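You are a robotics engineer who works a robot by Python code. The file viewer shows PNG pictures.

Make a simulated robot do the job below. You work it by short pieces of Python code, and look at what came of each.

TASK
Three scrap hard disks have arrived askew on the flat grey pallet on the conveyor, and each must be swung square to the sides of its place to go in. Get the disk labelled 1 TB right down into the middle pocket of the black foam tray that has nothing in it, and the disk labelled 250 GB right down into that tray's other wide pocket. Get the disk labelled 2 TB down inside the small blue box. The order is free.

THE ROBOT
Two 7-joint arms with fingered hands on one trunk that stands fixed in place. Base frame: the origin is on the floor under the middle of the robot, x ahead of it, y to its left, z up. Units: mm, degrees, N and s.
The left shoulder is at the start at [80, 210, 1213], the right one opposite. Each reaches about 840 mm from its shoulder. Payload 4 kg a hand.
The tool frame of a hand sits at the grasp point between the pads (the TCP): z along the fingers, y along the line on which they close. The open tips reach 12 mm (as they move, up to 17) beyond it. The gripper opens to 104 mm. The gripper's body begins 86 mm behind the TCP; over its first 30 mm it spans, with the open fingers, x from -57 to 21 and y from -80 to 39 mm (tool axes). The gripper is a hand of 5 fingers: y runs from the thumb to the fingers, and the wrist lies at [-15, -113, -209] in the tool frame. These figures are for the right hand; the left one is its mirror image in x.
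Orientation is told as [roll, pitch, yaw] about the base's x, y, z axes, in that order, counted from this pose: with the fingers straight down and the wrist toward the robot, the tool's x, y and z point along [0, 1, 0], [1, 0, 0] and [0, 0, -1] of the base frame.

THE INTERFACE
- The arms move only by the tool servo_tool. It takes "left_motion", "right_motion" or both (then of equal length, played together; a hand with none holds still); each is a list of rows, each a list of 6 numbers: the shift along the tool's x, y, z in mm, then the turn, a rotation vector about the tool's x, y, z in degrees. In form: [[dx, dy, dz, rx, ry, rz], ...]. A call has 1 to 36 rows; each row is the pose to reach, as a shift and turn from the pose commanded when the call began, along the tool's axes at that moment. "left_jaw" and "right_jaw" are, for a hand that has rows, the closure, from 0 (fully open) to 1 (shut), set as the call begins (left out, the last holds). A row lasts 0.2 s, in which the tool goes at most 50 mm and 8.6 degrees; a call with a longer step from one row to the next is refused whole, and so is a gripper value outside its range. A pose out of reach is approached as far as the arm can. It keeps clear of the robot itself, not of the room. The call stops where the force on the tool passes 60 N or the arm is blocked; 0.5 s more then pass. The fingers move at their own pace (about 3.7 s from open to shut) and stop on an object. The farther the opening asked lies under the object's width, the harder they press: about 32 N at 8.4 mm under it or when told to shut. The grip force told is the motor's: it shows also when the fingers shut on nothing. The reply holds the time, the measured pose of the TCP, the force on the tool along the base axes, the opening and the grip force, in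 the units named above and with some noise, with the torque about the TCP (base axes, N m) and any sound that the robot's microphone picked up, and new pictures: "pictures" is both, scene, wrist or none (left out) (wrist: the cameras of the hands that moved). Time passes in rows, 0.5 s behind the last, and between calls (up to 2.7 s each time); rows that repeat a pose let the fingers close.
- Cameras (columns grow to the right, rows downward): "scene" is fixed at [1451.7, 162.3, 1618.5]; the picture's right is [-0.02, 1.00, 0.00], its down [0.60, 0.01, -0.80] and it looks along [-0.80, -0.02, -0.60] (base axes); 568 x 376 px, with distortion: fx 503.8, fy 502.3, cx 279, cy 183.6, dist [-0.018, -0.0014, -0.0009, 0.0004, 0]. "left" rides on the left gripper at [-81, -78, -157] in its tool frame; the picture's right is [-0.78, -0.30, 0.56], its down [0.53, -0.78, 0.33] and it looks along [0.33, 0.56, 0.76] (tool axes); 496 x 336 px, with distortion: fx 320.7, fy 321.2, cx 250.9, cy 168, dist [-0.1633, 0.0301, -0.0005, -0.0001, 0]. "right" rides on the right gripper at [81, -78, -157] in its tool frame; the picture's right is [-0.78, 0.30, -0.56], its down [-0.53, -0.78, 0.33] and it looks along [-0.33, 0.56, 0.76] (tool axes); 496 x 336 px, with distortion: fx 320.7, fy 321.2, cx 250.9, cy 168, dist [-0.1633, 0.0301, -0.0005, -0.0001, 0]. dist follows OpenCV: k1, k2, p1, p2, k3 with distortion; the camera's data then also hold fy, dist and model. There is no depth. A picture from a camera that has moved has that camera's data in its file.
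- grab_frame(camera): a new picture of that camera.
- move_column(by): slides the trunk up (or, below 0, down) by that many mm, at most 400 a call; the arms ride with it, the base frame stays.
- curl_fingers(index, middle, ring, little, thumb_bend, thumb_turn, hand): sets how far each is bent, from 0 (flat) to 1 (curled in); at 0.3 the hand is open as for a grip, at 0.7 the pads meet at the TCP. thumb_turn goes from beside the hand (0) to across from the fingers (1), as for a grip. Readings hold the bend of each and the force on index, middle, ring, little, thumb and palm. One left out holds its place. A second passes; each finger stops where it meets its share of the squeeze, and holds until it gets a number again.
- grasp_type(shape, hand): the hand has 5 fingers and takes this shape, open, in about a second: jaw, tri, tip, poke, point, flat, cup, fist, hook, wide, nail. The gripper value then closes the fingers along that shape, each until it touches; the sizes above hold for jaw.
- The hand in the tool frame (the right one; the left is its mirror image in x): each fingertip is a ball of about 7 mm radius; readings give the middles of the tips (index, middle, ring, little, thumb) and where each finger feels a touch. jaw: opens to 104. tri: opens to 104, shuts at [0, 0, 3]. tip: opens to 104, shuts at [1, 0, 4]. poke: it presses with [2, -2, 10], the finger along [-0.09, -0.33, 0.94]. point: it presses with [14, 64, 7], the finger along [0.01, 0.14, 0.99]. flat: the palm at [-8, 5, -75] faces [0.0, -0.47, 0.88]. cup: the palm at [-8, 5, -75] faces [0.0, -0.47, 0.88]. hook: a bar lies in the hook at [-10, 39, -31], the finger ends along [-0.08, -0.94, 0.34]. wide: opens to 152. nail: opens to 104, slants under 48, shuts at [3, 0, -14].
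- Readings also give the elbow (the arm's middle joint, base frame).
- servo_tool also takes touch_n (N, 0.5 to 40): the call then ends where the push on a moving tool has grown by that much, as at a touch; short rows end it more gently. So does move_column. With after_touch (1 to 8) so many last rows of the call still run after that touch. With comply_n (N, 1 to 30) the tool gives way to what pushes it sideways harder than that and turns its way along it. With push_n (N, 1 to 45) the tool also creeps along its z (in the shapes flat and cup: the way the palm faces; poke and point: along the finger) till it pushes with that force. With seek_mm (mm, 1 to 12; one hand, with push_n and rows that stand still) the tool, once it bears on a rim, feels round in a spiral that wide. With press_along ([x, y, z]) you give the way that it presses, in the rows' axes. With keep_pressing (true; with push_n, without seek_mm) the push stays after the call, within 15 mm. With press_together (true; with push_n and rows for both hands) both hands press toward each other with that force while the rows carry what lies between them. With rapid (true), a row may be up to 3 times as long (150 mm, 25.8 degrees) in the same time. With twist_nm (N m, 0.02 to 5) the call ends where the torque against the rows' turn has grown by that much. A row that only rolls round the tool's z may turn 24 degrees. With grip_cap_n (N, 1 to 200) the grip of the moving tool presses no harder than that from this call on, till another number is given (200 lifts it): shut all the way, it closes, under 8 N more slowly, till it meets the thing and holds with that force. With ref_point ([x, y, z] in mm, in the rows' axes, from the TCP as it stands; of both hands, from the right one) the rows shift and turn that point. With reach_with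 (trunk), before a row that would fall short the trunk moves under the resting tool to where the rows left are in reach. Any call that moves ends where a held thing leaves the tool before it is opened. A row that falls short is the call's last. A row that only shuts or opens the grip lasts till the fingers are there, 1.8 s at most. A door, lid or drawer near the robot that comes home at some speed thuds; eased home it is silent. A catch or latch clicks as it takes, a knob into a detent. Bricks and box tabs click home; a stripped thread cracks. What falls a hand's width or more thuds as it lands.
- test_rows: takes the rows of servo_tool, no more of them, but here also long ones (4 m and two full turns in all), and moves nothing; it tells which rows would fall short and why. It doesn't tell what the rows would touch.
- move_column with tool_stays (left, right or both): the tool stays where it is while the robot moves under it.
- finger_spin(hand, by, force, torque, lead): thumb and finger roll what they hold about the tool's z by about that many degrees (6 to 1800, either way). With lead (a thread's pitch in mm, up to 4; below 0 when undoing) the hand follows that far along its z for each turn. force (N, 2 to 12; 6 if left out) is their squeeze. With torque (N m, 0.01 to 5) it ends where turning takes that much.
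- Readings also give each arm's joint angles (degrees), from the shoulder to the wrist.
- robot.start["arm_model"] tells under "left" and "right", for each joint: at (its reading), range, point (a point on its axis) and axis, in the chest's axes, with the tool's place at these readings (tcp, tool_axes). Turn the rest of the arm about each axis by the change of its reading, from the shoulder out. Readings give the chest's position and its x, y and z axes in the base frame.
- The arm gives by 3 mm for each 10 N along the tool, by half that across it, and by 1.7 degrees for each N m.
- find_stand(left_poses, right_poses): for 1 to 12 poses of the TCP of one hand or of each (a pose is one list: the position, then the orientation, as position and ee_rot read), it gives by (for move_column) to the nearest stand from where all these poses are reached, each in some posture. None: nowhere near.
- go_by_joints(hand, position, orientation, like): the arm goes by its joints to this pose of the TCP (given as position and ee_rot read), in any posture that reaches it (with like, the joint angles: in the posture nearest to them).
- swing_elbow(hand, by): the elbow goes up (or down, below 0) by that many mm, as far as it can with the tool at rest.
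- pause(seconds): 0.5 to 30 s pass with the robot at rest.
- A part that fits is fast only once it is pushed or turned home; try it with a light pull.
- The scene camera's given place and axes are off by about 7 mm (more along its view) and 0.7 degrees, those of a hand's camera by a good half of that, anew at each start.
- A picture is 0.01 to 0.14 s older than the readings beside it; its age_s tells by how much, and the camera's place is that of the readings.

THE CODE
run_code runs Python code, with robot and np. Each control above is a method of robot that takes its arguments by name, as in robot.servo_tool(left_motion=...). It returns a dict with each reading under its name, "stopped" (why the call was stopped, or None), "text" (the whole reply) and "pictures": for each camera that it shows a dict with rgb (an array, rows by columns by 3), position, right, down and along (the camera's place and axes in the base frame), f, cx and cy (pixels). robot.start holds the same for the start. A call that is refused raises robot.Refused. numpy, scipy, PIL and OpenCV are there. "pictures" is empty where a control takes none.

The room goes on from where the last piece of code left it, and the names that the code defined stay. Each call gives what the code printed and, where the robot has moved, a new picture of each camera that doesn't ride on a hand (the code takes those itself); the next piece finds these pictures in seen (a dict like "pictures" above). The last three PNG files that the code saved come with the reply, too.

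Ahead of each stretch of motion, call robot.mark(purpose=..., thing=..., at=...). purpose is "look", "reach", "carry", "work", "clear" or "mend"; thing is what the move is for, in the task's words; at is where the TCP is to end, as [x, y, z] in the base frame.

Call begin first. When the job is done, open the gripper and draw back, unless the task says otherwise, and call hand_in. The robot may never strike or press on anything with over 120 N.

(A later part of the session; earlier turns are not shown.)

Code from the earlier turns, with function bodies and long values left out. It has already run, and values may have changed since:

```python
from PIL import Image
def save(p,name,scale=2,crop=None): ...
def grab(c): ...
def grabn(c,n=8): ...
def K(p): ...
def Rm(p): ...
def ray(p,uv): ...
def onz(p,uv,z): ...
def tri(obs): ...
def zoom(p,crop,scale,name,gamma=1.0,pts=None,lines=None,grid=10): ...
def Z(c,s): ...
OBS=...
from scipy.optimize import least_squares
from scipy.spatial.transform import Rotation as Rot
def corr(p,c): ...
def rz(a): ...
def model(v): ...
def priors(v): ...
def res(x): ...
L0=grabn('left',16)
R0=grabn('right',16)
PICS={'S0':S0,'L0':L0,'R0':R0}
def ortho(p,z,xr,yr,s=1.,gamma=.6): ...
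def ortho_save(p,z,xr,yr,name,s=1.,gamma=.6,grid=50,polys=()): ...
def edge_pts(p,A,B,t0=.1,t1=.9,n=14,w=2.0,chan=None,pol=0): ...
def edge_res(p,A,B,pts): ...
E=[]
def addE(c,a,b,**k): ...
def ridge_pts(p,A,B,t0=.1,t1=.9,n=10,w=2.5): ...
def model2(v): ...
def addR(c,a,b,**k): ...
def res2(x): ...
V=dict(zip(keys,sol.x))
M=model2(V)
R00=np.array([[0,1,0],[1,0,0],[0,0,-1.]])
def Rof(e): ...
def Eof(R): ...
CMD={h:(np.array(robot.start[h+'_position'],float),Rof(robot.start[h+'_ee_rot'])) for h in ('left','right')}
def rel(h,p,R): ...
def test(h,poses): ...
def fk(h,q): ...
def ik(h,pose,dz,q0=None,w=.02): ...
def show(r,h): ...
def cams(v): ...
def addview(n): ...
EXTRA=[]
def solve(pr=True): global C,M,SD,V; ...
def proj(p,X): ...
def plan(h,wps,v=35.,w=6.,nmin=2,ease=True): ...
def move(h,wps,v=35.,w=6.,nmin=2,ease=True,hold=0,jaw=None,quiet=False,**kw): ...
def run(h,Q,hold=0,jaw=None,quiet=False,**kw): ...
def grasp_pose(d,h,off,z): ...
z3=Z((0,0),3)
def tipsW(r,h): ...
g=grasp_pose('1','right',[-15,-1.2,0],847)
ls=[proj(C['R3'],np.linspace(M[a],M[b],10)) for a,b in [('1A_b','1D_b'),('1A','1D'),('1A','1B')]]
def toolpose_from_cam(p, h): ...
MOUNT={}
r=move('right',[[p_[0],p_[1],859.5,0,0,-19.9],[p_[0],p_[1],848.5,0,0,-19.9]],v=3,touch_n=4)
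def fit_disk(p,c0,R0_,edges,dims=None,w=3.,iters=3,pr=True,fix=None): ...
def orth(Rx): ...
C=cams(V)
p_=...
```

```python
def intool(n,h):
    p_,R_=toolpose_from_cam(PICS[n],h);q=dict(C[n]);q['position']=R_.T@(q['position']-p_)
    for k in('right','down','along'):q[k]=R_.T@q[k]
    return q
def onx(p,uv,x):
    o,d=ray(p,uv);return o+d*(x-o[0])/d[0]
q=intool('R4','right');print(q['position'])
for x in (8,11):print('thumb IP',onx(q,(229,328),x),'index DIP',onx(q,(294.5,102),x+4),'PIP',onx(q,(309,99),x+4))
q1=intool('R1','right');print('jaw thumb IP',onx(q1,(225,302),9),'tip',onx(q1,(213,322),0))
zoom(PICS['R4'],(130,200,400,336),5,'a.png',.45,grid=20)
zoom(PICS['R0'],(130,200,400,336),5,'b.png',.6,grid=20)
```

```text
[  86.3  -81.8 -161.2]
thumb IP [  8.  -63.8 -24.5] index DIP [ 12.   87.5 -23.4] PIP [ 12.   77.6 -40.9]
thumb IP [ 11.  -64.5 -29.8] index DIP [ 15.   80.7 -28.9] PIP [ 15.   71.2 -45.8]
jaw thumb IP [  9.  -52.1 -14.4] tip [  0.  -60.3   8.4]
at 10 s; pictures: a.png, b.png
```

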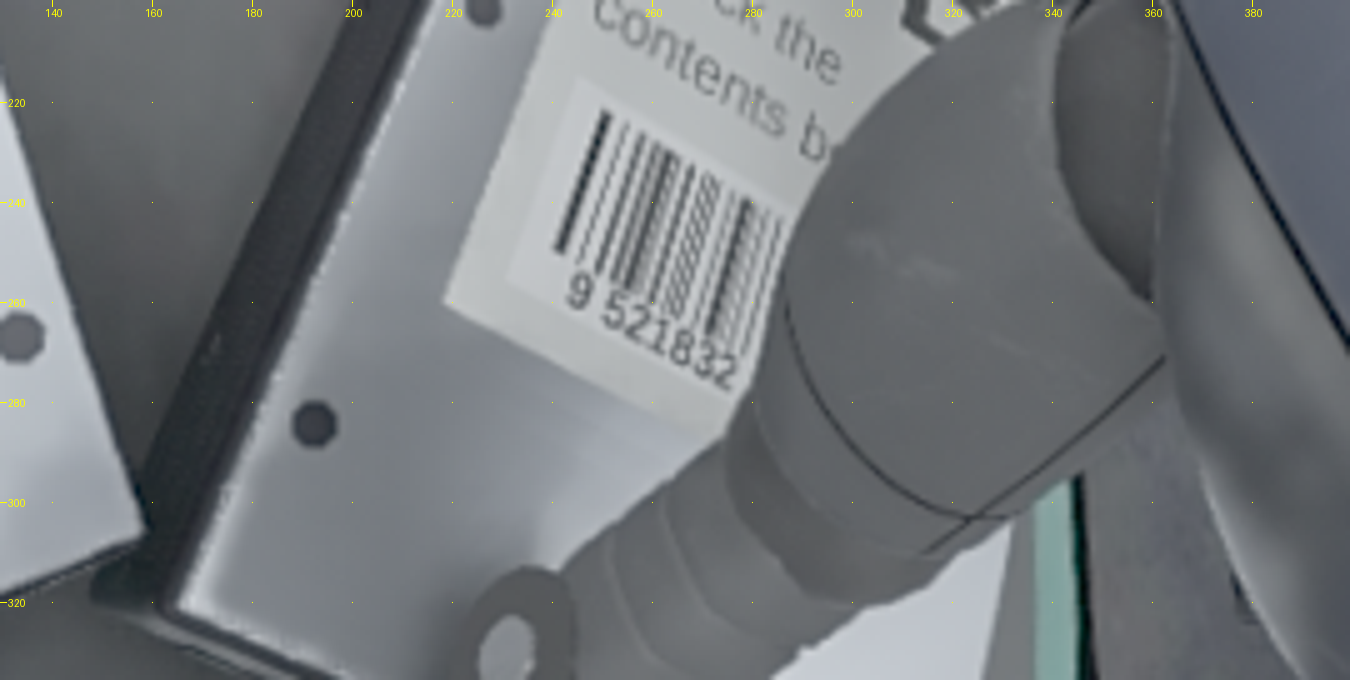

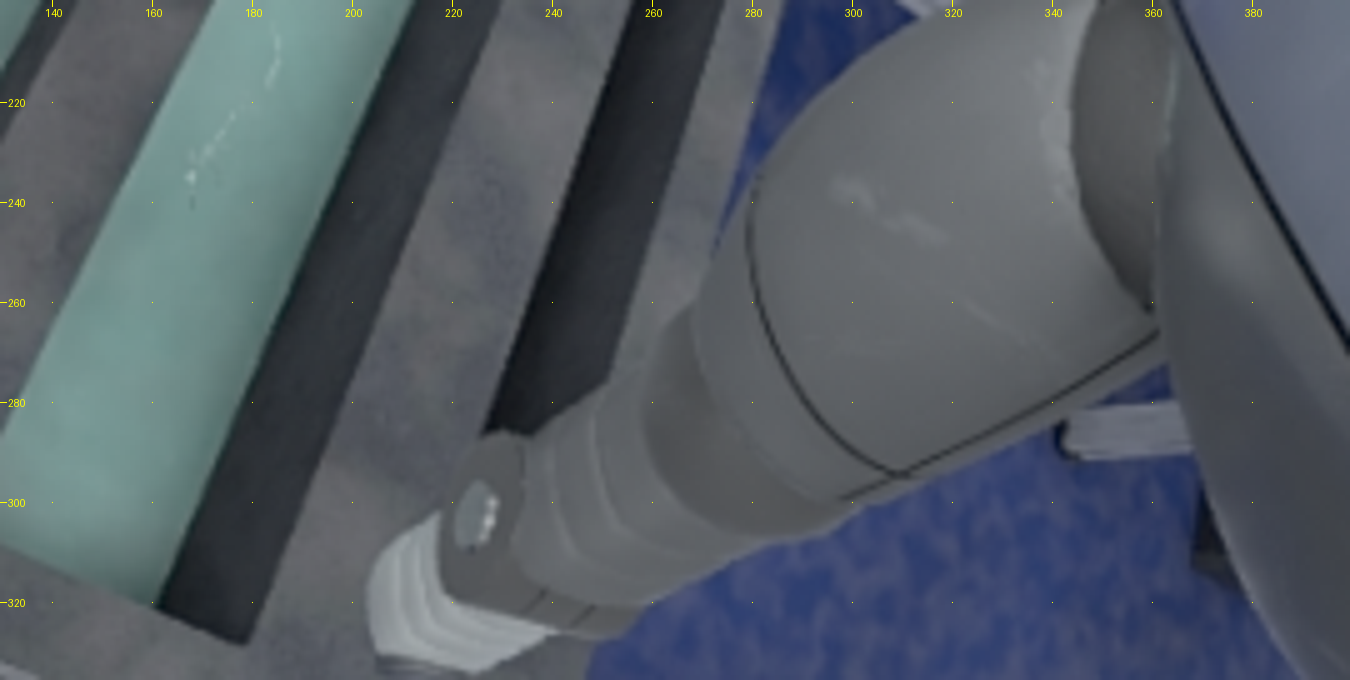

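```python
def Rx(a): return Rot.from_euler('x',a,degrees=True).as_matrix()
def Ry(a): return Rot.from_euler('y',a,degrees=True).as_matrix()
def pose(p,R): return [float(x) for x in list(p)+list(Eof(R))]
CMD['right']=toolpose_from_cam(PICS['R4'],'right')
Rg=rz(V['a1']+90)@Ry(-3)@R00
c=np.array([V['x1']+.5,V['y1'],867.]);pg=c-rz(V['a1']+90)@R00@[22,1.5,0]
g=pose(pg,Rg);print(g)
p0=CMD['right'][0]
wps=[[p0[0],p0[1],880,0,0,-19],[545,183,893,0,-1.5,25],[g[0],g[1],891]+g[3:]]
print(test('right',wps+[g]))
robot.mark(purpose='reach',thing='disk labelled 1 TB',at=g[:3])
r=move('right',wps[:1],v=10,quiet=True)
r=move('right',wps[1:],v=20,w=7.5,jaw=.17)
PICS['R5']=grabn('right',16);addview('R5');C=cams(V)
ls=[proj(C['R5'],np.linspace(M[a],M[b],10)) for a,b in [('1C','1D'),('1A','1D'),('1C','1B'),('1C_b','1D_b')]]
zoom(PICS['R5'],(0,0,496,336),3,'a.png',.6,lines=ls,grid=20)
```

```text
[551.8171174031206, 171.97584988298328, 867.0, -6.3611093629270335e-15, -3.0000000000000044, 70.08966309588706]
every row is in reach
right fingertips at the last pose, as now bent (base frame): [[574.0, 251.0, 885.0], [590.0, 245.0, 885.0], [606.0, 240.0, 889.0], [620.0, 227.0, 909.0], [522.0, 92.0, 878.0]]
stopped: None t 15.1
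  position [549.4, 170.9, 890.7]
  ee_rot [-0.3, -2.9, 69.7]
  wrist_force [1.0, 0.4, 0.4]
  wrist_torque [0.01, -0.03, 0.03]
  opening 127.3
  grip_force 0.0
  bend [0.24, 0.24, 0.23, 0.16, 0.0, 1.0]
  finger forces [0.0, 0.1, 0.1, 0.0, 0.0, 0.0]
  fingertips [[7.0, 70.1, -4.1], [-11.4, 69.7, -3.5], [-27.8, 71.1, -6.0], [-44.6, 67.5, -26.9], [0.0, -71.5, -4.4]]
  joint angles [-49.9, 71.6, 44.0, 56.7, -12.6, -89.8, -52.2]
  elbow [248.4, 12.9, 966.6]
  right joints allow a turn about the tool's z of [120.0, -40.0]
at 15 s; pictures: scene, a.png
```

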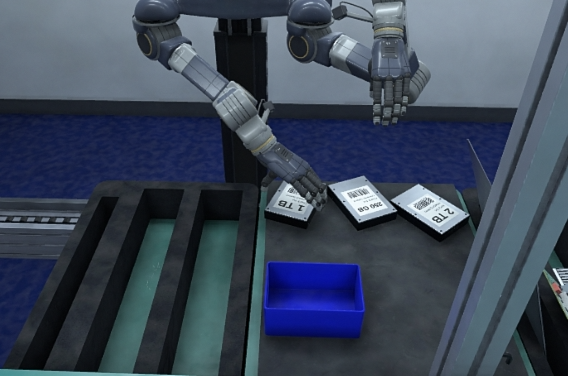

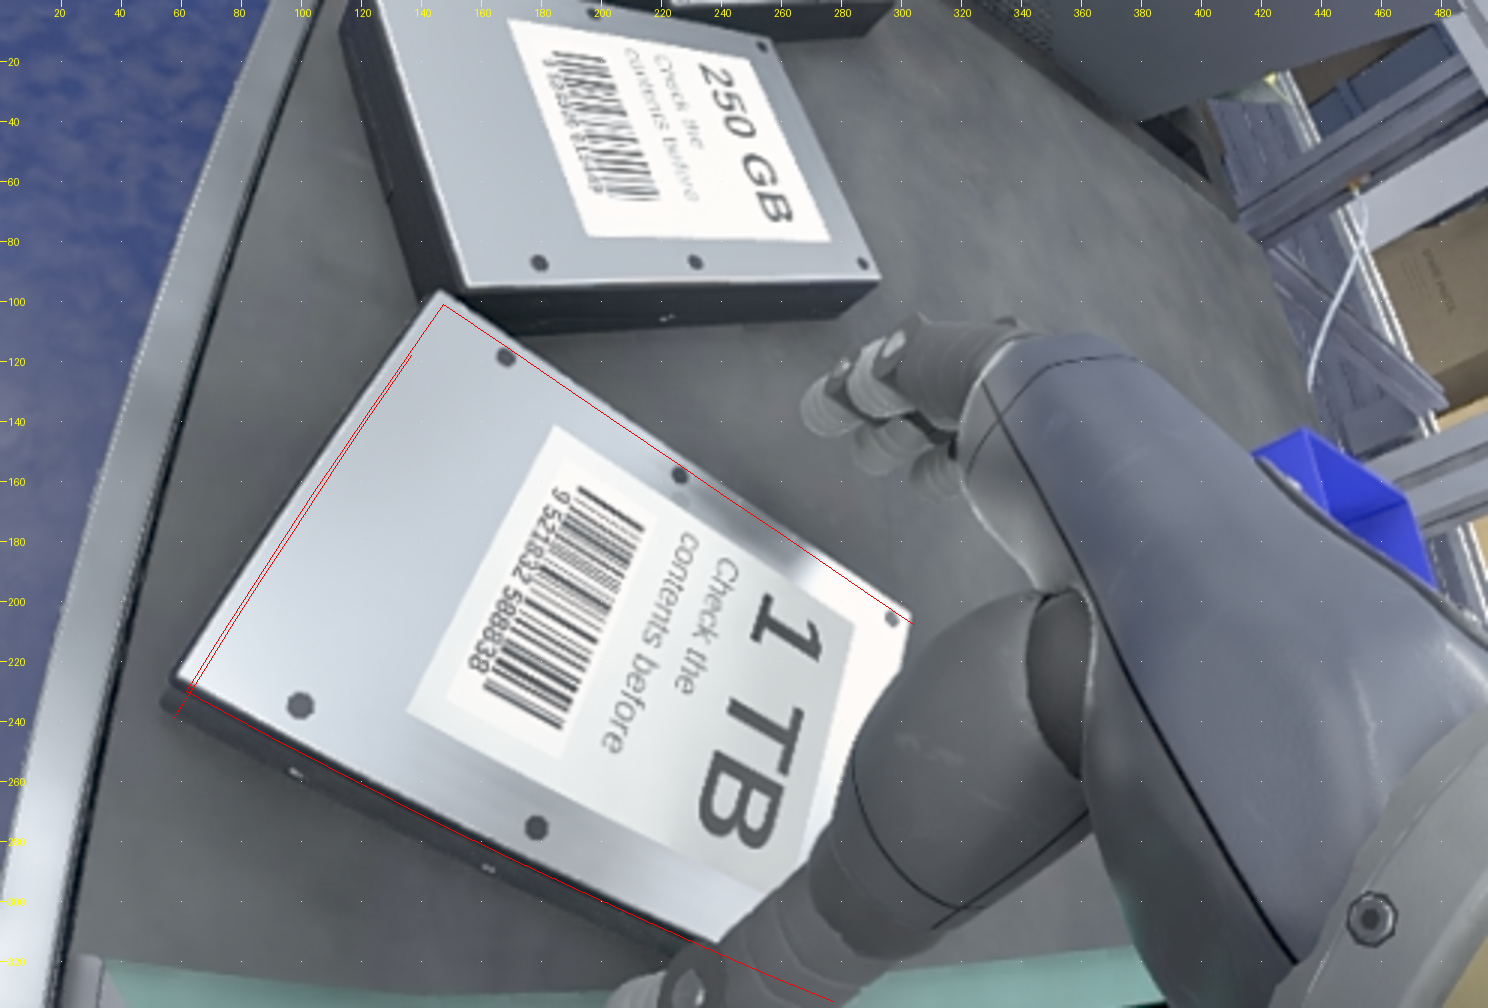

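```python
zoom(PICS['R5'],(40,195,120,275),14,'a.png',.5,grid=10)
zoom(PICS['R5'],(110,60,200,140),14,'b.png',.5,grid=10)
zoom(PICS['R3'],(40,20,140,120),12,'c.png',.5,grid=10)
```

```text
at 15 s; pictures: a.png, b.png, c.png
```

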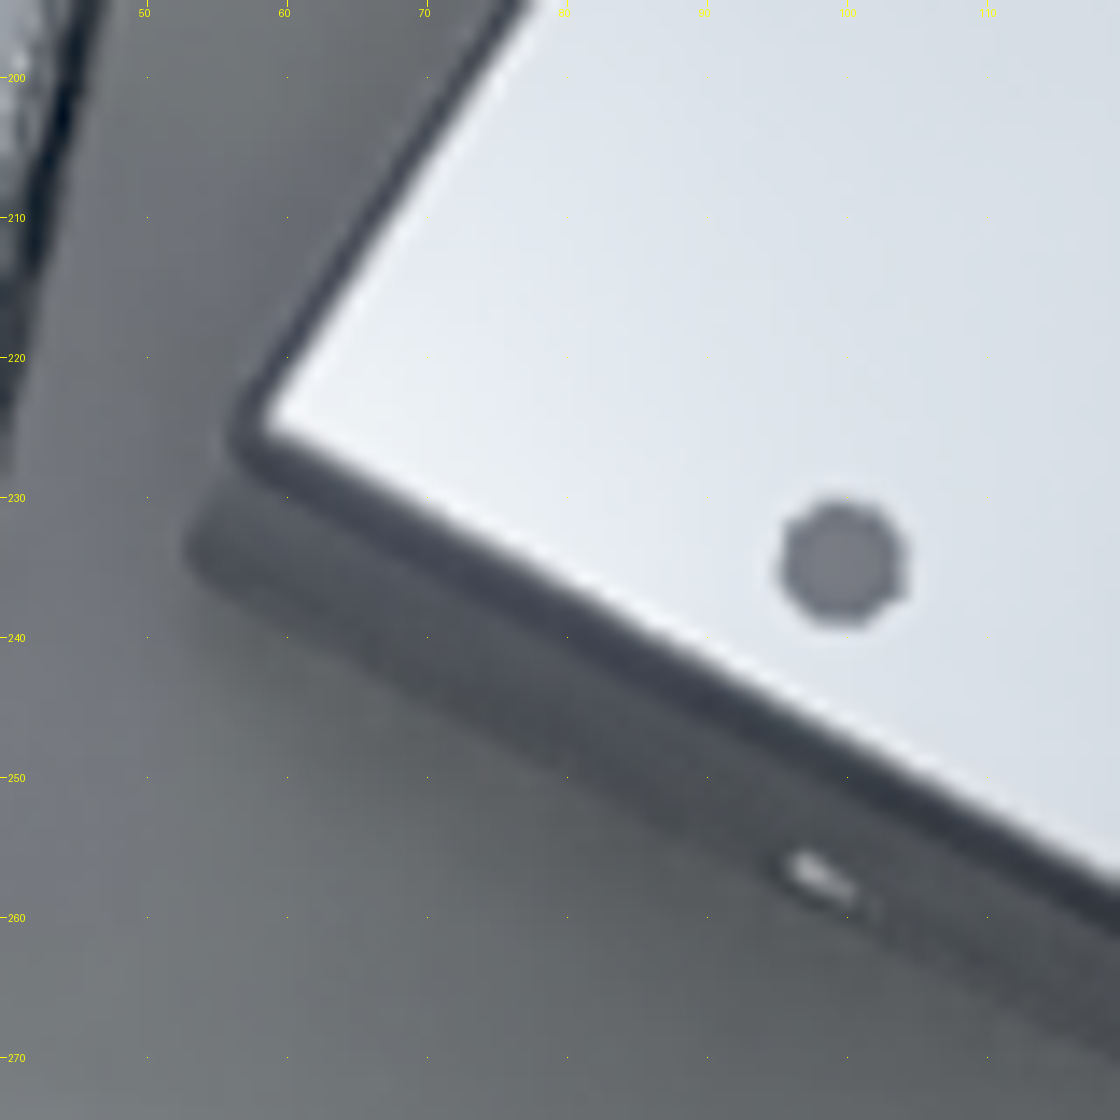

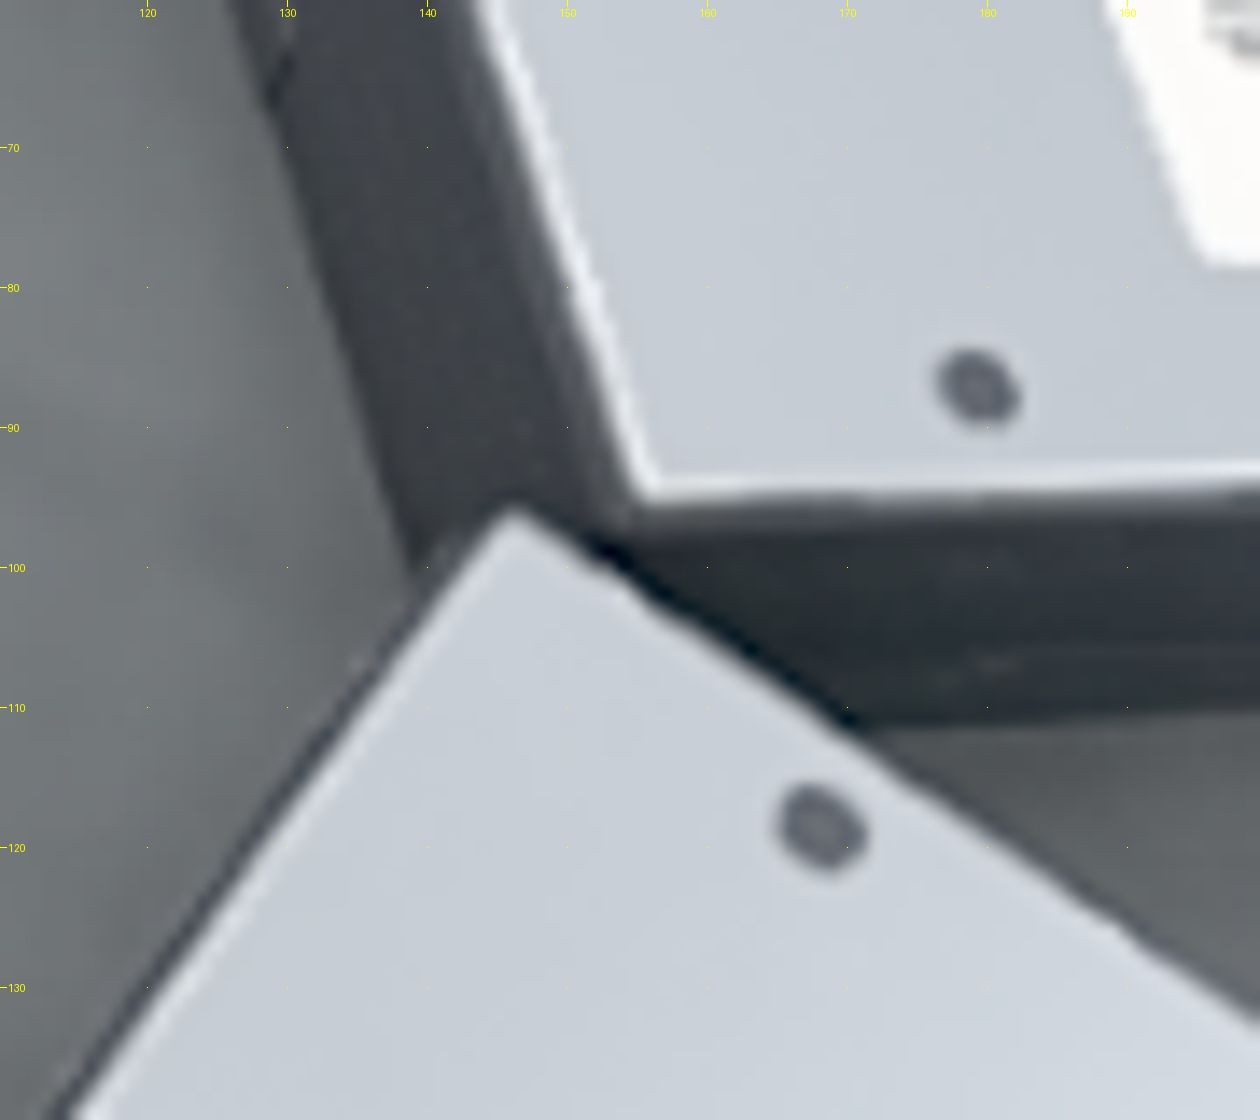

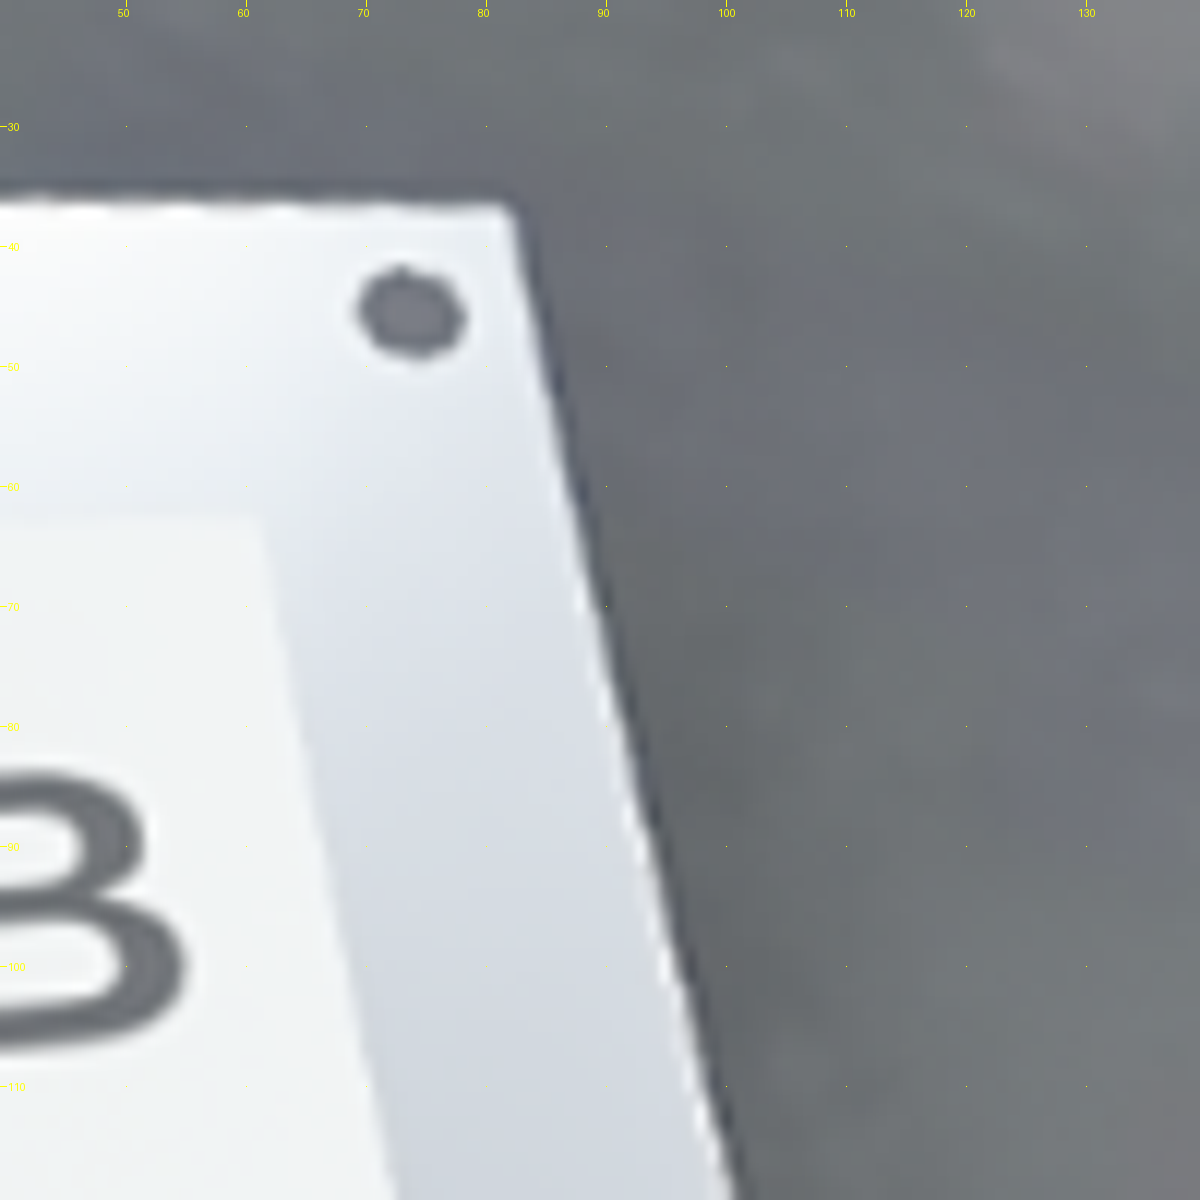

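```python
import inspect
for k,u in {'1A':(913,613),'1C':(176,677),'1D':(440,290),'gB':(880,279),'gC':(467,287),'gA':(770,38)}.items(): OBS[k]['R5']=z3(*u)
for n in ('L2','S2','S1'): PICS.pop(n,None)
def solve(pr=True):
    global V,C,M,SD
    keys=list(V)
    def res2(x):
        v=dict(zip(keys,x));M=model2(v);C=cams(v);r=priors(v)+[(v['bt']-2.5)/1]
        r+=[v[k]/(.9 if int(k[-1])<3 else .1) for k in keys if '_' in k and k[0] in 'LR']
        for k,o in OBS.items():
            for c,u in o.items(): r+=list((proj(C[c],M[k])[0]-u)/(2 if k[0]=='b' else 1.))
        for c,a,b,pts in E: r+=list(edge_res(C[c],M[a],M[b],pts)/.3)
        for f in EXTRA: r+=list(f(v,M,C))
        return np.array(r)
    sol=least_squares(res2,[V[k] for k in keys],loss='soft_l1',max_nfev=20)
    V=dict(zip(keys,map(float,sol.x)));SD=dict(zip(keys,np.sqrt(np.diag(np.linalg.inv(sol.jac.T@sol.jac)))))
    C=cams(V);M=model2(V)
    if pr:
        print(', '.join(f'{k} {V[k]:.2f}±{SD[k]:.2f}' for k in keys if '_' not in k))
        for c,a,b,pts in E:
            r=edge_res(C[c],M[a],M[b],pts)
            if len(r) and (abs(r.mean())>.15 or r.std()>.2):print(c,a,b,round(r.mean(),2),round(r.std(),2))
        print('W',V['w0']-V['w1'],'M',V['m0']-V['m1'])
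solve(False)
addE('R5','1C','1D',n=12);addE('R5','1D','1A',n=12);addE('R5','1C','1B',t1=.65,n=12);addE('R5','gB','gA',n=8)
addE('R2','Wnp','Wfp',t0=.4,t1=.9,n=8);addE('R2','Wnm','Wfm',t0=.5,t1=.9,n=8);addE('R2','Mnp','Mfp',t0=.55,t1=.95,n=8);addE('R2','Mnm','Mfm',t0=.6,t1=.95,n=8)
solve()
for n in PICS:
    if n+'_0' in V: print(n,[round(V[n+'_'+str(i)],2) for i in range(6)])
p_,R_=toolpose_from_cam(PICS['R5'],'right');print(p_,Eof(R_),R_.T@(np.array([V['x1'],V['y1'],V['zt']])-p_))
```

```text
R5 1C 1D 12 0.01 0.03
R5 1D 1A 12 -0.21 0.16
R5 1C 1B 12 0.04 0.16
R5 gB gA 8 -0.02 0.08
R2 Wnp Wfp 5 -0.6 0.65
R2 Wnm Wfm 8 -0.54 0.12
R2 Mnp Mfp 8 -0.44 0.13
R2 Mnm Mfm 8 -0.7 0.09
dl 144.91±0.45, dw 99.42±0.32, zt 874.07±3.40, dh 23.27±1.39, x1 529.40±1.03, y1 180.73±1.04, a1 -19.96±0.16, xg 529.50±1.14, yg 331.52±1.22, ag 24.92±0.16, x2 559.75±1.36, y2 481.78±1.53, a2 39.85±0.20, bx 841.68±1.44, by 209.96±1.30, ba -0.50±0.18, bl 171.06±0.55, bw 109.85±0.57, bz 925.40±3.38, tz 840.78±3.46, tf 741.43±3.57, ta -0.04±0.15, tx0 469.31±1.11, tx1 1010.70±2.09, w0 50.32±1.10, w1 -52.79±1.19, m0 -93.94±1.24, m1 -194.12±1.42, S0 0.69±2.56, S1 -1.42±3.03, S2 16.92±3.65, S3 0.42±0.07, S4 0.15±0.12, S5 0.43±0.10, L0 1.38±2.04, L1 -0.55±1.63, L2 -4.11±2.84, L3 0.26±0.15, L4 -0.19±0.12, L5 -0.07±0.14, R0 -2.90±2.11, R1 0.49±1.36, R2 -8.29±2.62, R3 0.03±0.11, R4 -0.08±0.09, R5 -0.10±0.12, bt 2.70±0.68
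L0 1B 1C 0.18 0.03
S0 2B 2C -0.28 0.04
R0 Wnp Wnm -0.35 0.85
L1 1B 1C 0.25 0.0
R1 Wnp Wnm -0.35 0.71
R1 Mnm_f Mfm_f 0.03 0.2
R2 Wnp Wfp -0.2 0.7
W 103.11262972983609 M 100.1795263029233
L0 [0.02, 0.09, 0.43, 0.09, 0.02, -0.07]
R0 [0.33, -0.28, -0.29, -0.04, -0.05, 0.05]
L1 [0.09, -0.14, -0.6, -0.05, -0.04, 0.05]
R1 [-0.13, -0.19, -0.85, 0.07, -0.0, -0.03]
R2 [0.04, -0.06, 0.1, -0.04, 0.12, -0.03]
R3 [0.0, -0.0, -0.0, -0.0, 0.0, 0.0]
R4 [-0.0, 0.0, 0.0, -0.0, -0.0, 0.0]
R5 [-0.45, 0.72, 0.93, 0.02, -0.04, -0.0]
[550.5 173.4 892.8] [-0.3 -2.9 69.8] [22.5 -1.4 18.6]
at 15 s; pictures: none, as the robot has not moved
```

```python
Rg=rz(V['a1']+90)@Ry(-1)@R00
c=np.array([V['x1'],V['y1'],865.5]);pg=c-rz(V['a1']+90)@R00@[6,2.5,0]
g=pose(pg,Rg);print(g)
robot.mark(purpose='reach',thing='disk labelled 1 TB',at=g[:3])
r=move('right',[g],v=6,touch_n=4)
if not r['stopped']:
    r=run('right',[g],hold=3,jaw=1.0)
PICS['R6']=grabn('right',12);addview('R6');C=cams(V)
zoom(PICS['R6'],(0,0,496,336),3,'a.png',.6,grid=20)
```

```text
[534.184180706869, 176.32990094080074, 865.5, 0.0, -0.9999999999999887, 70.03808243325388]
stopped: None t 16.9
  position [532.9, 174.7, 864.9]
  ee_rot [-0.3, -1.1, 69.7]
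  wrist_force [0.2, -0.2, 0.2]
  wrist_torque [-0.01, -0.02, -0.02]
  opening 127.3
  grip_force 0.1
  bend [0.24, 0.24, 0.23, 0.16, 0.0, 1.0]
  finger forces [0.1, 0.0, 0.1, 0.1, 0.1, 0.0]
  fingertips [[7.0, 70.1, -4.1], [-11.4, 69.7, -3.5], [-27.8, 71.1, -6.0], [-44.6, 67.5, -26.9], [0.0, -71.5, -4.4]]
  joint angles [-52.5, 67.6, 43.8, 59.4, -12.7, -89.2, -51.3]
  elbow [233.7, 14.3, 946.5]
  right joints allow a turn about the tool's z of [120.0, -50.0]
stopped: None t 19.4
  position [534.6, 177.6, 868.3]
  ee_rot [-0.2, -1.3, 69.8]
  wrist_force [1.6, 3.7, 3.6]
  wrist_torque [0.01, 0.11, 0.05]
  opening 101.7
  grip_force 25.9
  bend [0.29, 0.33, 0.33, 0.31, 0.3, 0.97]
  finger forces [21.7, 7.2, 3.5, 0.0, 27.4, 0.1]
  fingertips [[5.1, 60.1, 2.6], [-11.4, 55.3, 4.2], [-27.8, 55.4, 0.1], [-42.8, 56.0, -19.0], [0.3, -59.2, 2.2]]
  joint angles [-52.4, 68.1, 43.7, 59.1, -12.6, -89.2, -51.2]
  elbow [238.0, 13.5, 949.2]
  left_mean force [-0.05, 0.02, 0.1]
  right_mean force [0.98, 2.52, 2.33]
  right_touch [[5.8, 51.3, -7.2], [-11.1, 50.9, 3.2], [-28.6, 51.2, 1.2], None, [1.5, -50.5, -9.6]]
  right joints allow a turn about the tool's z of [120.0, -50.0]
at 19 s; pictures: scene, a.png
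```

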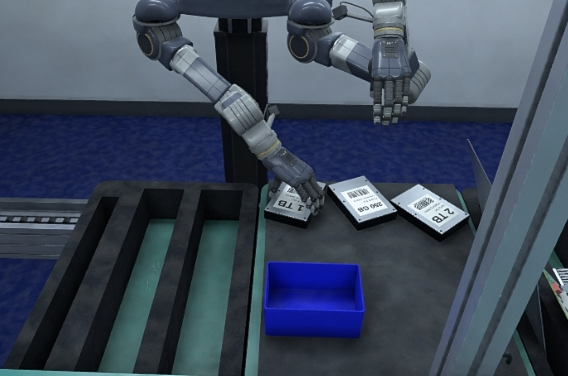

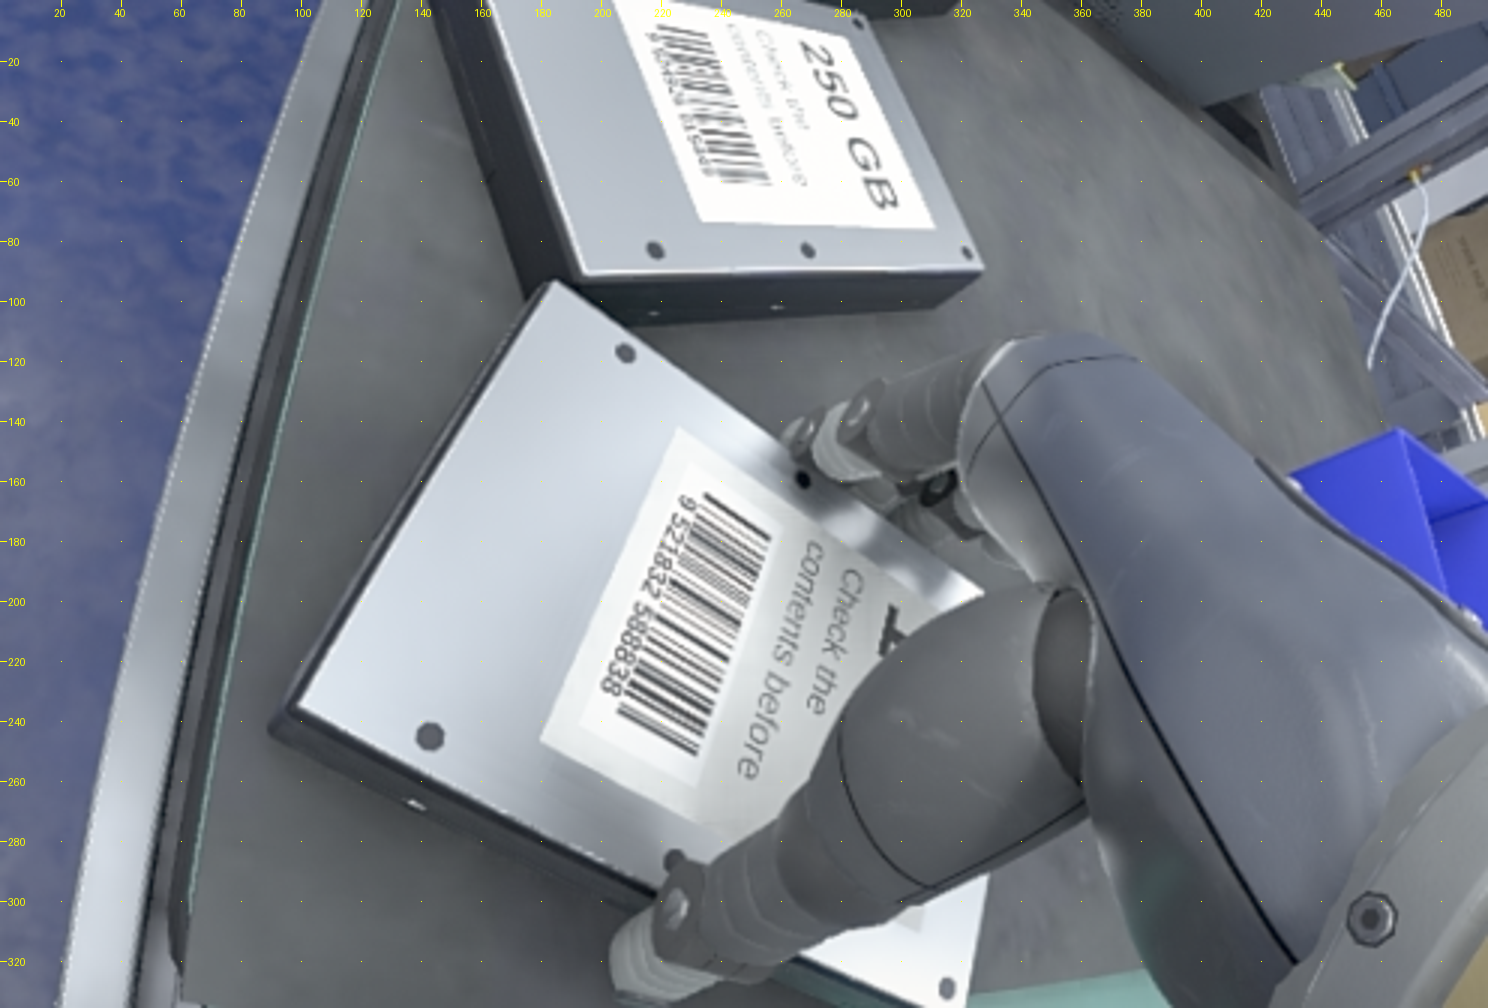

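```python
def camtool(p,h):
    c=np.array([V[h[0].upper()+str(i)] for i in range(6)]);q=dict(p);q['position']=MOUNT[h][0];q['right'],q['down'],q['along']=MOUNT[h][1].T
    return corr(q,c)
EDG_R=[('C','D',.06,.94,12),('D','A',.04,.42,10),('C','B',.04,.36,10)]
q=camtool(PICS['R6'],'right')
cT,RT,Q=fit_disk(q,np.array([6,.4,-8.]),(rz(90)@Ry(-1)@R00).T,EDG_R,w=6)
def tcp_for(cD,RD,cT,RT):
    R=RD@RT.T;return pose(np.array(cD)-R@cT,R)
def corners(cD,RD): return np.array([np.array(cD)+RD@[sx*73.5,sy*50.8,-sz*26.1] for sz in(0,1) for sx,sy in [(1,1),(1,-1),(-1,-1),(-1,1)]])
yM=(V['m0']+V['m1'])/2;RD=Ry(-12)
cD=np.array([610,yM,0.]);cD[2]=V['tz']+7-corners(cD,RD)[:,2].min()
t=tcp_for(cD,RD,cT,RT);print(cD,t)
wps=[[g[0]+1,g[1]-2,885]+g[3:],[560,70,905,-3,-1,79],t]
print(test('right',wps))
robot.mark(purpose='carry',thing='disk labelled 1 TB',at=t[:3])
r=move('right',wps,v=22,w=4)
PICS['R7']=grabn('right',16);addview('R7');C=cams(V)
ls=[proj(C['R7'],np.linspace(M[a],M[b],20)[:12]) for a,b in [('Wnm','Wfm'),('Wnp','Wfp'),('Mnp','Mfp'),('Mnm','Mfm')]]
zoom(PICS['R7'],(0,0,496,336),3,'a.png',.5,grid=20,lines=ls)
```

```text
centre [  4.5  -2.7 -10.6] euler [175.7, -0.59, -179.9] sd [0.21, 1.43, 3.76, 2.16, 0.31, 0.13]
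[('CD', 12, 0.06), ('DA', 10, 0.12), ('CB', 10, 0.11)]
[ 610.  -144.   888.6] [616.6949603156992, -140.53405253980603, 879.4335354112199, -12.631337313645945, -4.182677861256621, 90.99650113638698]
every row is in reach
right fingertips at the last pose, as now bent (base frame): [[609.0, -81.0, 882.0], [626.0, -86.0, 883.0], [641.0, -85.0, 891.0], [652.0, -87.0, 913.0], [616.0, -200.0, 875.0]]
stopped: stopped in row 8 (right hand): the held thing left the tool; the commanded pose is now the measured one t 21.3
  position [553.9, 88.4, 904.4]
  ee_rot [-2.7, -0.7, 77.4]
  wrist_force [1.4, 0.5, 0.0]
  wrist_torque [0.04, -0.01, -0.02]
  opening 8.5
  grip_force 0.0
  bend [0.66, 0.57, 0.4, 0.34, 0.75, 1.0]
  finger forces [0.0, 0.0, 0.0, 0.0, 0.1, 0.0]
  fingertips [[8.0, 6.4, 5.5], [-11.5, 23.4, 3.3], [-26.2, 46.3, 0.2], [-42.3, 55.1, -17.2], [-1.3, -1.0, 1.2]]
  joint angles [-43.5, 70.7, 43.5, 64.1, -9.9, -103.1, -65.6]
  elbow [272.9, -10.0, 960.8]
  right joints allow a turn about the tool's z of [160.0, -50.0]
  stopped in row 8 (right hand) the held thing left the tool; the commanded pose is now the measured one
at 21 s; pictures: scene, a.png
```

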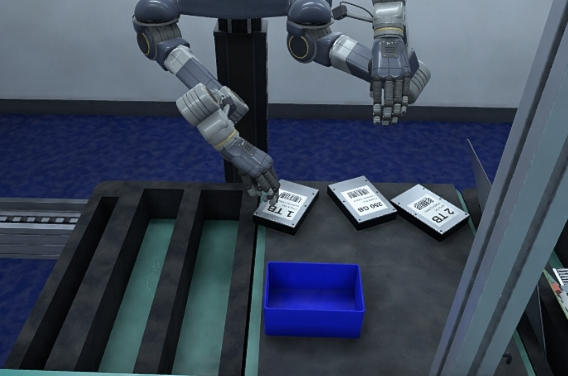

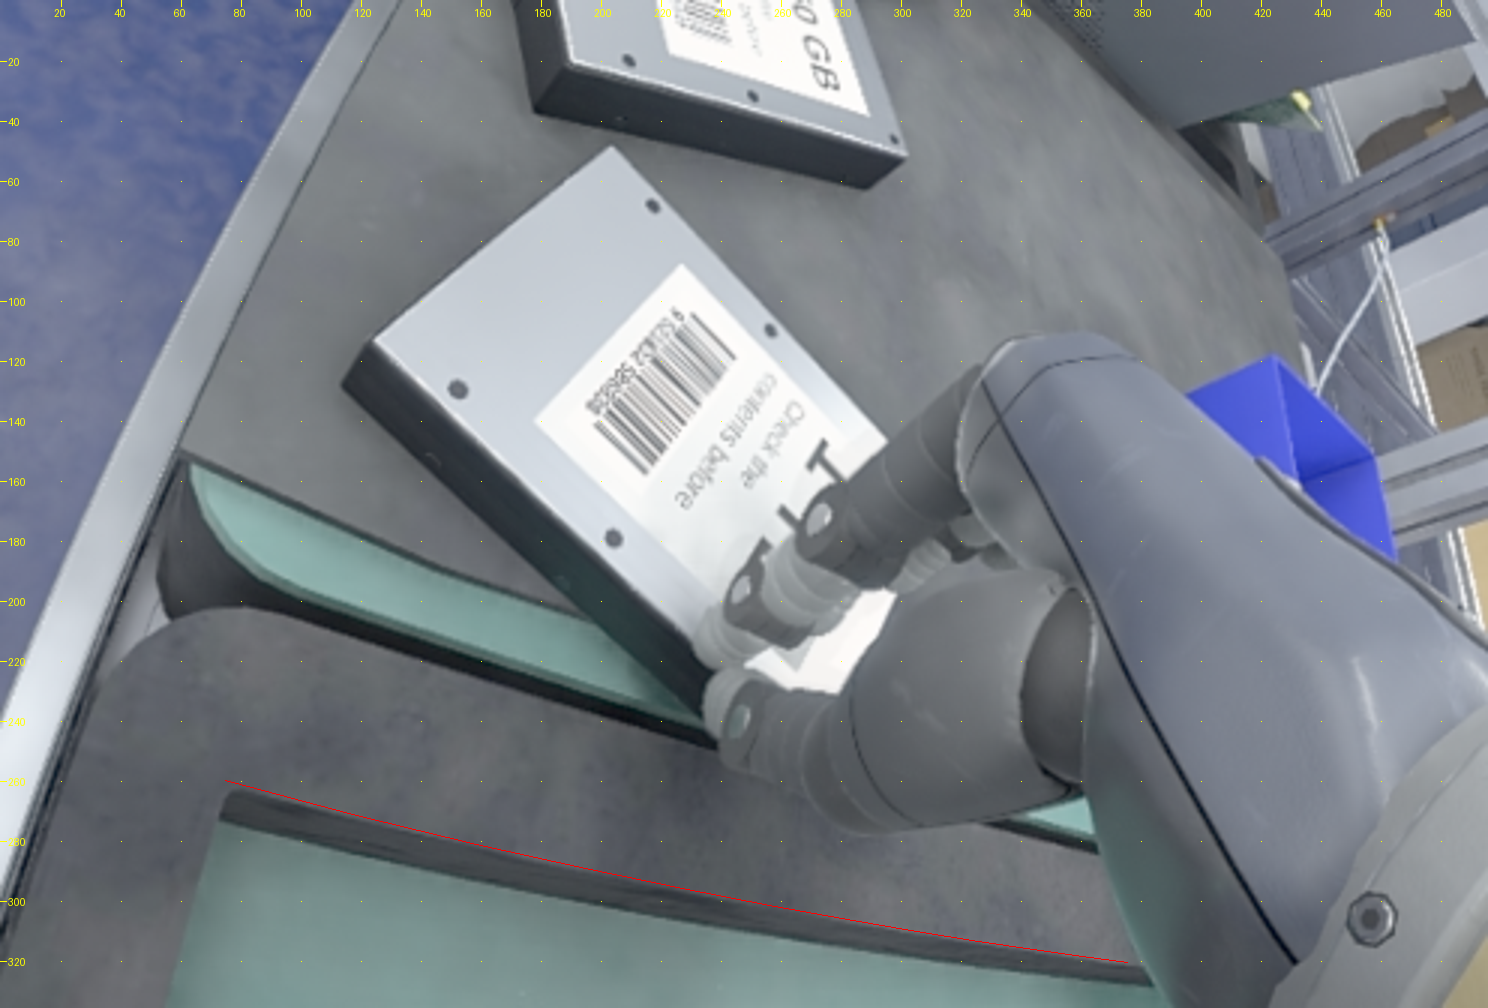

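```python
print(r['text'][-700:])
ims=[]
for n in ('R0','R2','R5','R6','R7'):
    zoom(PICS[n],(220,80,340,230),5,'t.png',.5,grid=20);ims.append(np.array(Image.open('t.png')))
Image.fromarray(np.hstack(ims[:3])).save('a.png');Image.fromarray(np.hstack(ims[3:])).save('b.png')
import os;os.remove('t.png')
Lx=grabn('left');zoom(Lx,(250,0,496,336),4,'c.png',.6,grid=20)
```

```text
ing: 8.5
right_grip_force: 0.0
right_shape: wide
right_bend: [0.66, 0.57, 0.4, 0.34, 0.75, 1.0]
right_finger forces: [0.0, 0.0, 0.0, 0.0, 0.1, 0.0]
right_fingertips: [[8.0, 6.4, 5.5], [-11.5, 23.4, 3.3], [-26.2, 46.3, 0.2], [-42.3, 55.1, -17.2], [-1.3, -1.0, 1.2]]
right_joint angles: [-43.5, 70.7, 43.5, 64.1, -9.9, -103.1, -65.6]
right_elbow: [272.9, -10.0, 960.8]
right joints allow a turn about the tool's z of: [160.0, -50.0]
trunk travel left (down, up): [-448.0, 392.0]
chest position: [3.9, 1.3, 1073.1]
chest axes: [[1.0, 0.0001, -0.0031], [-0.0001, 1.0, -0.0012], [0.0031, 0.0012, 1.0]]
stopped in row 8 (right hand): the held thing left the tool; the commanded pose is now the measured one
at 21 s; pictures: a.png, b.png, c.png
```

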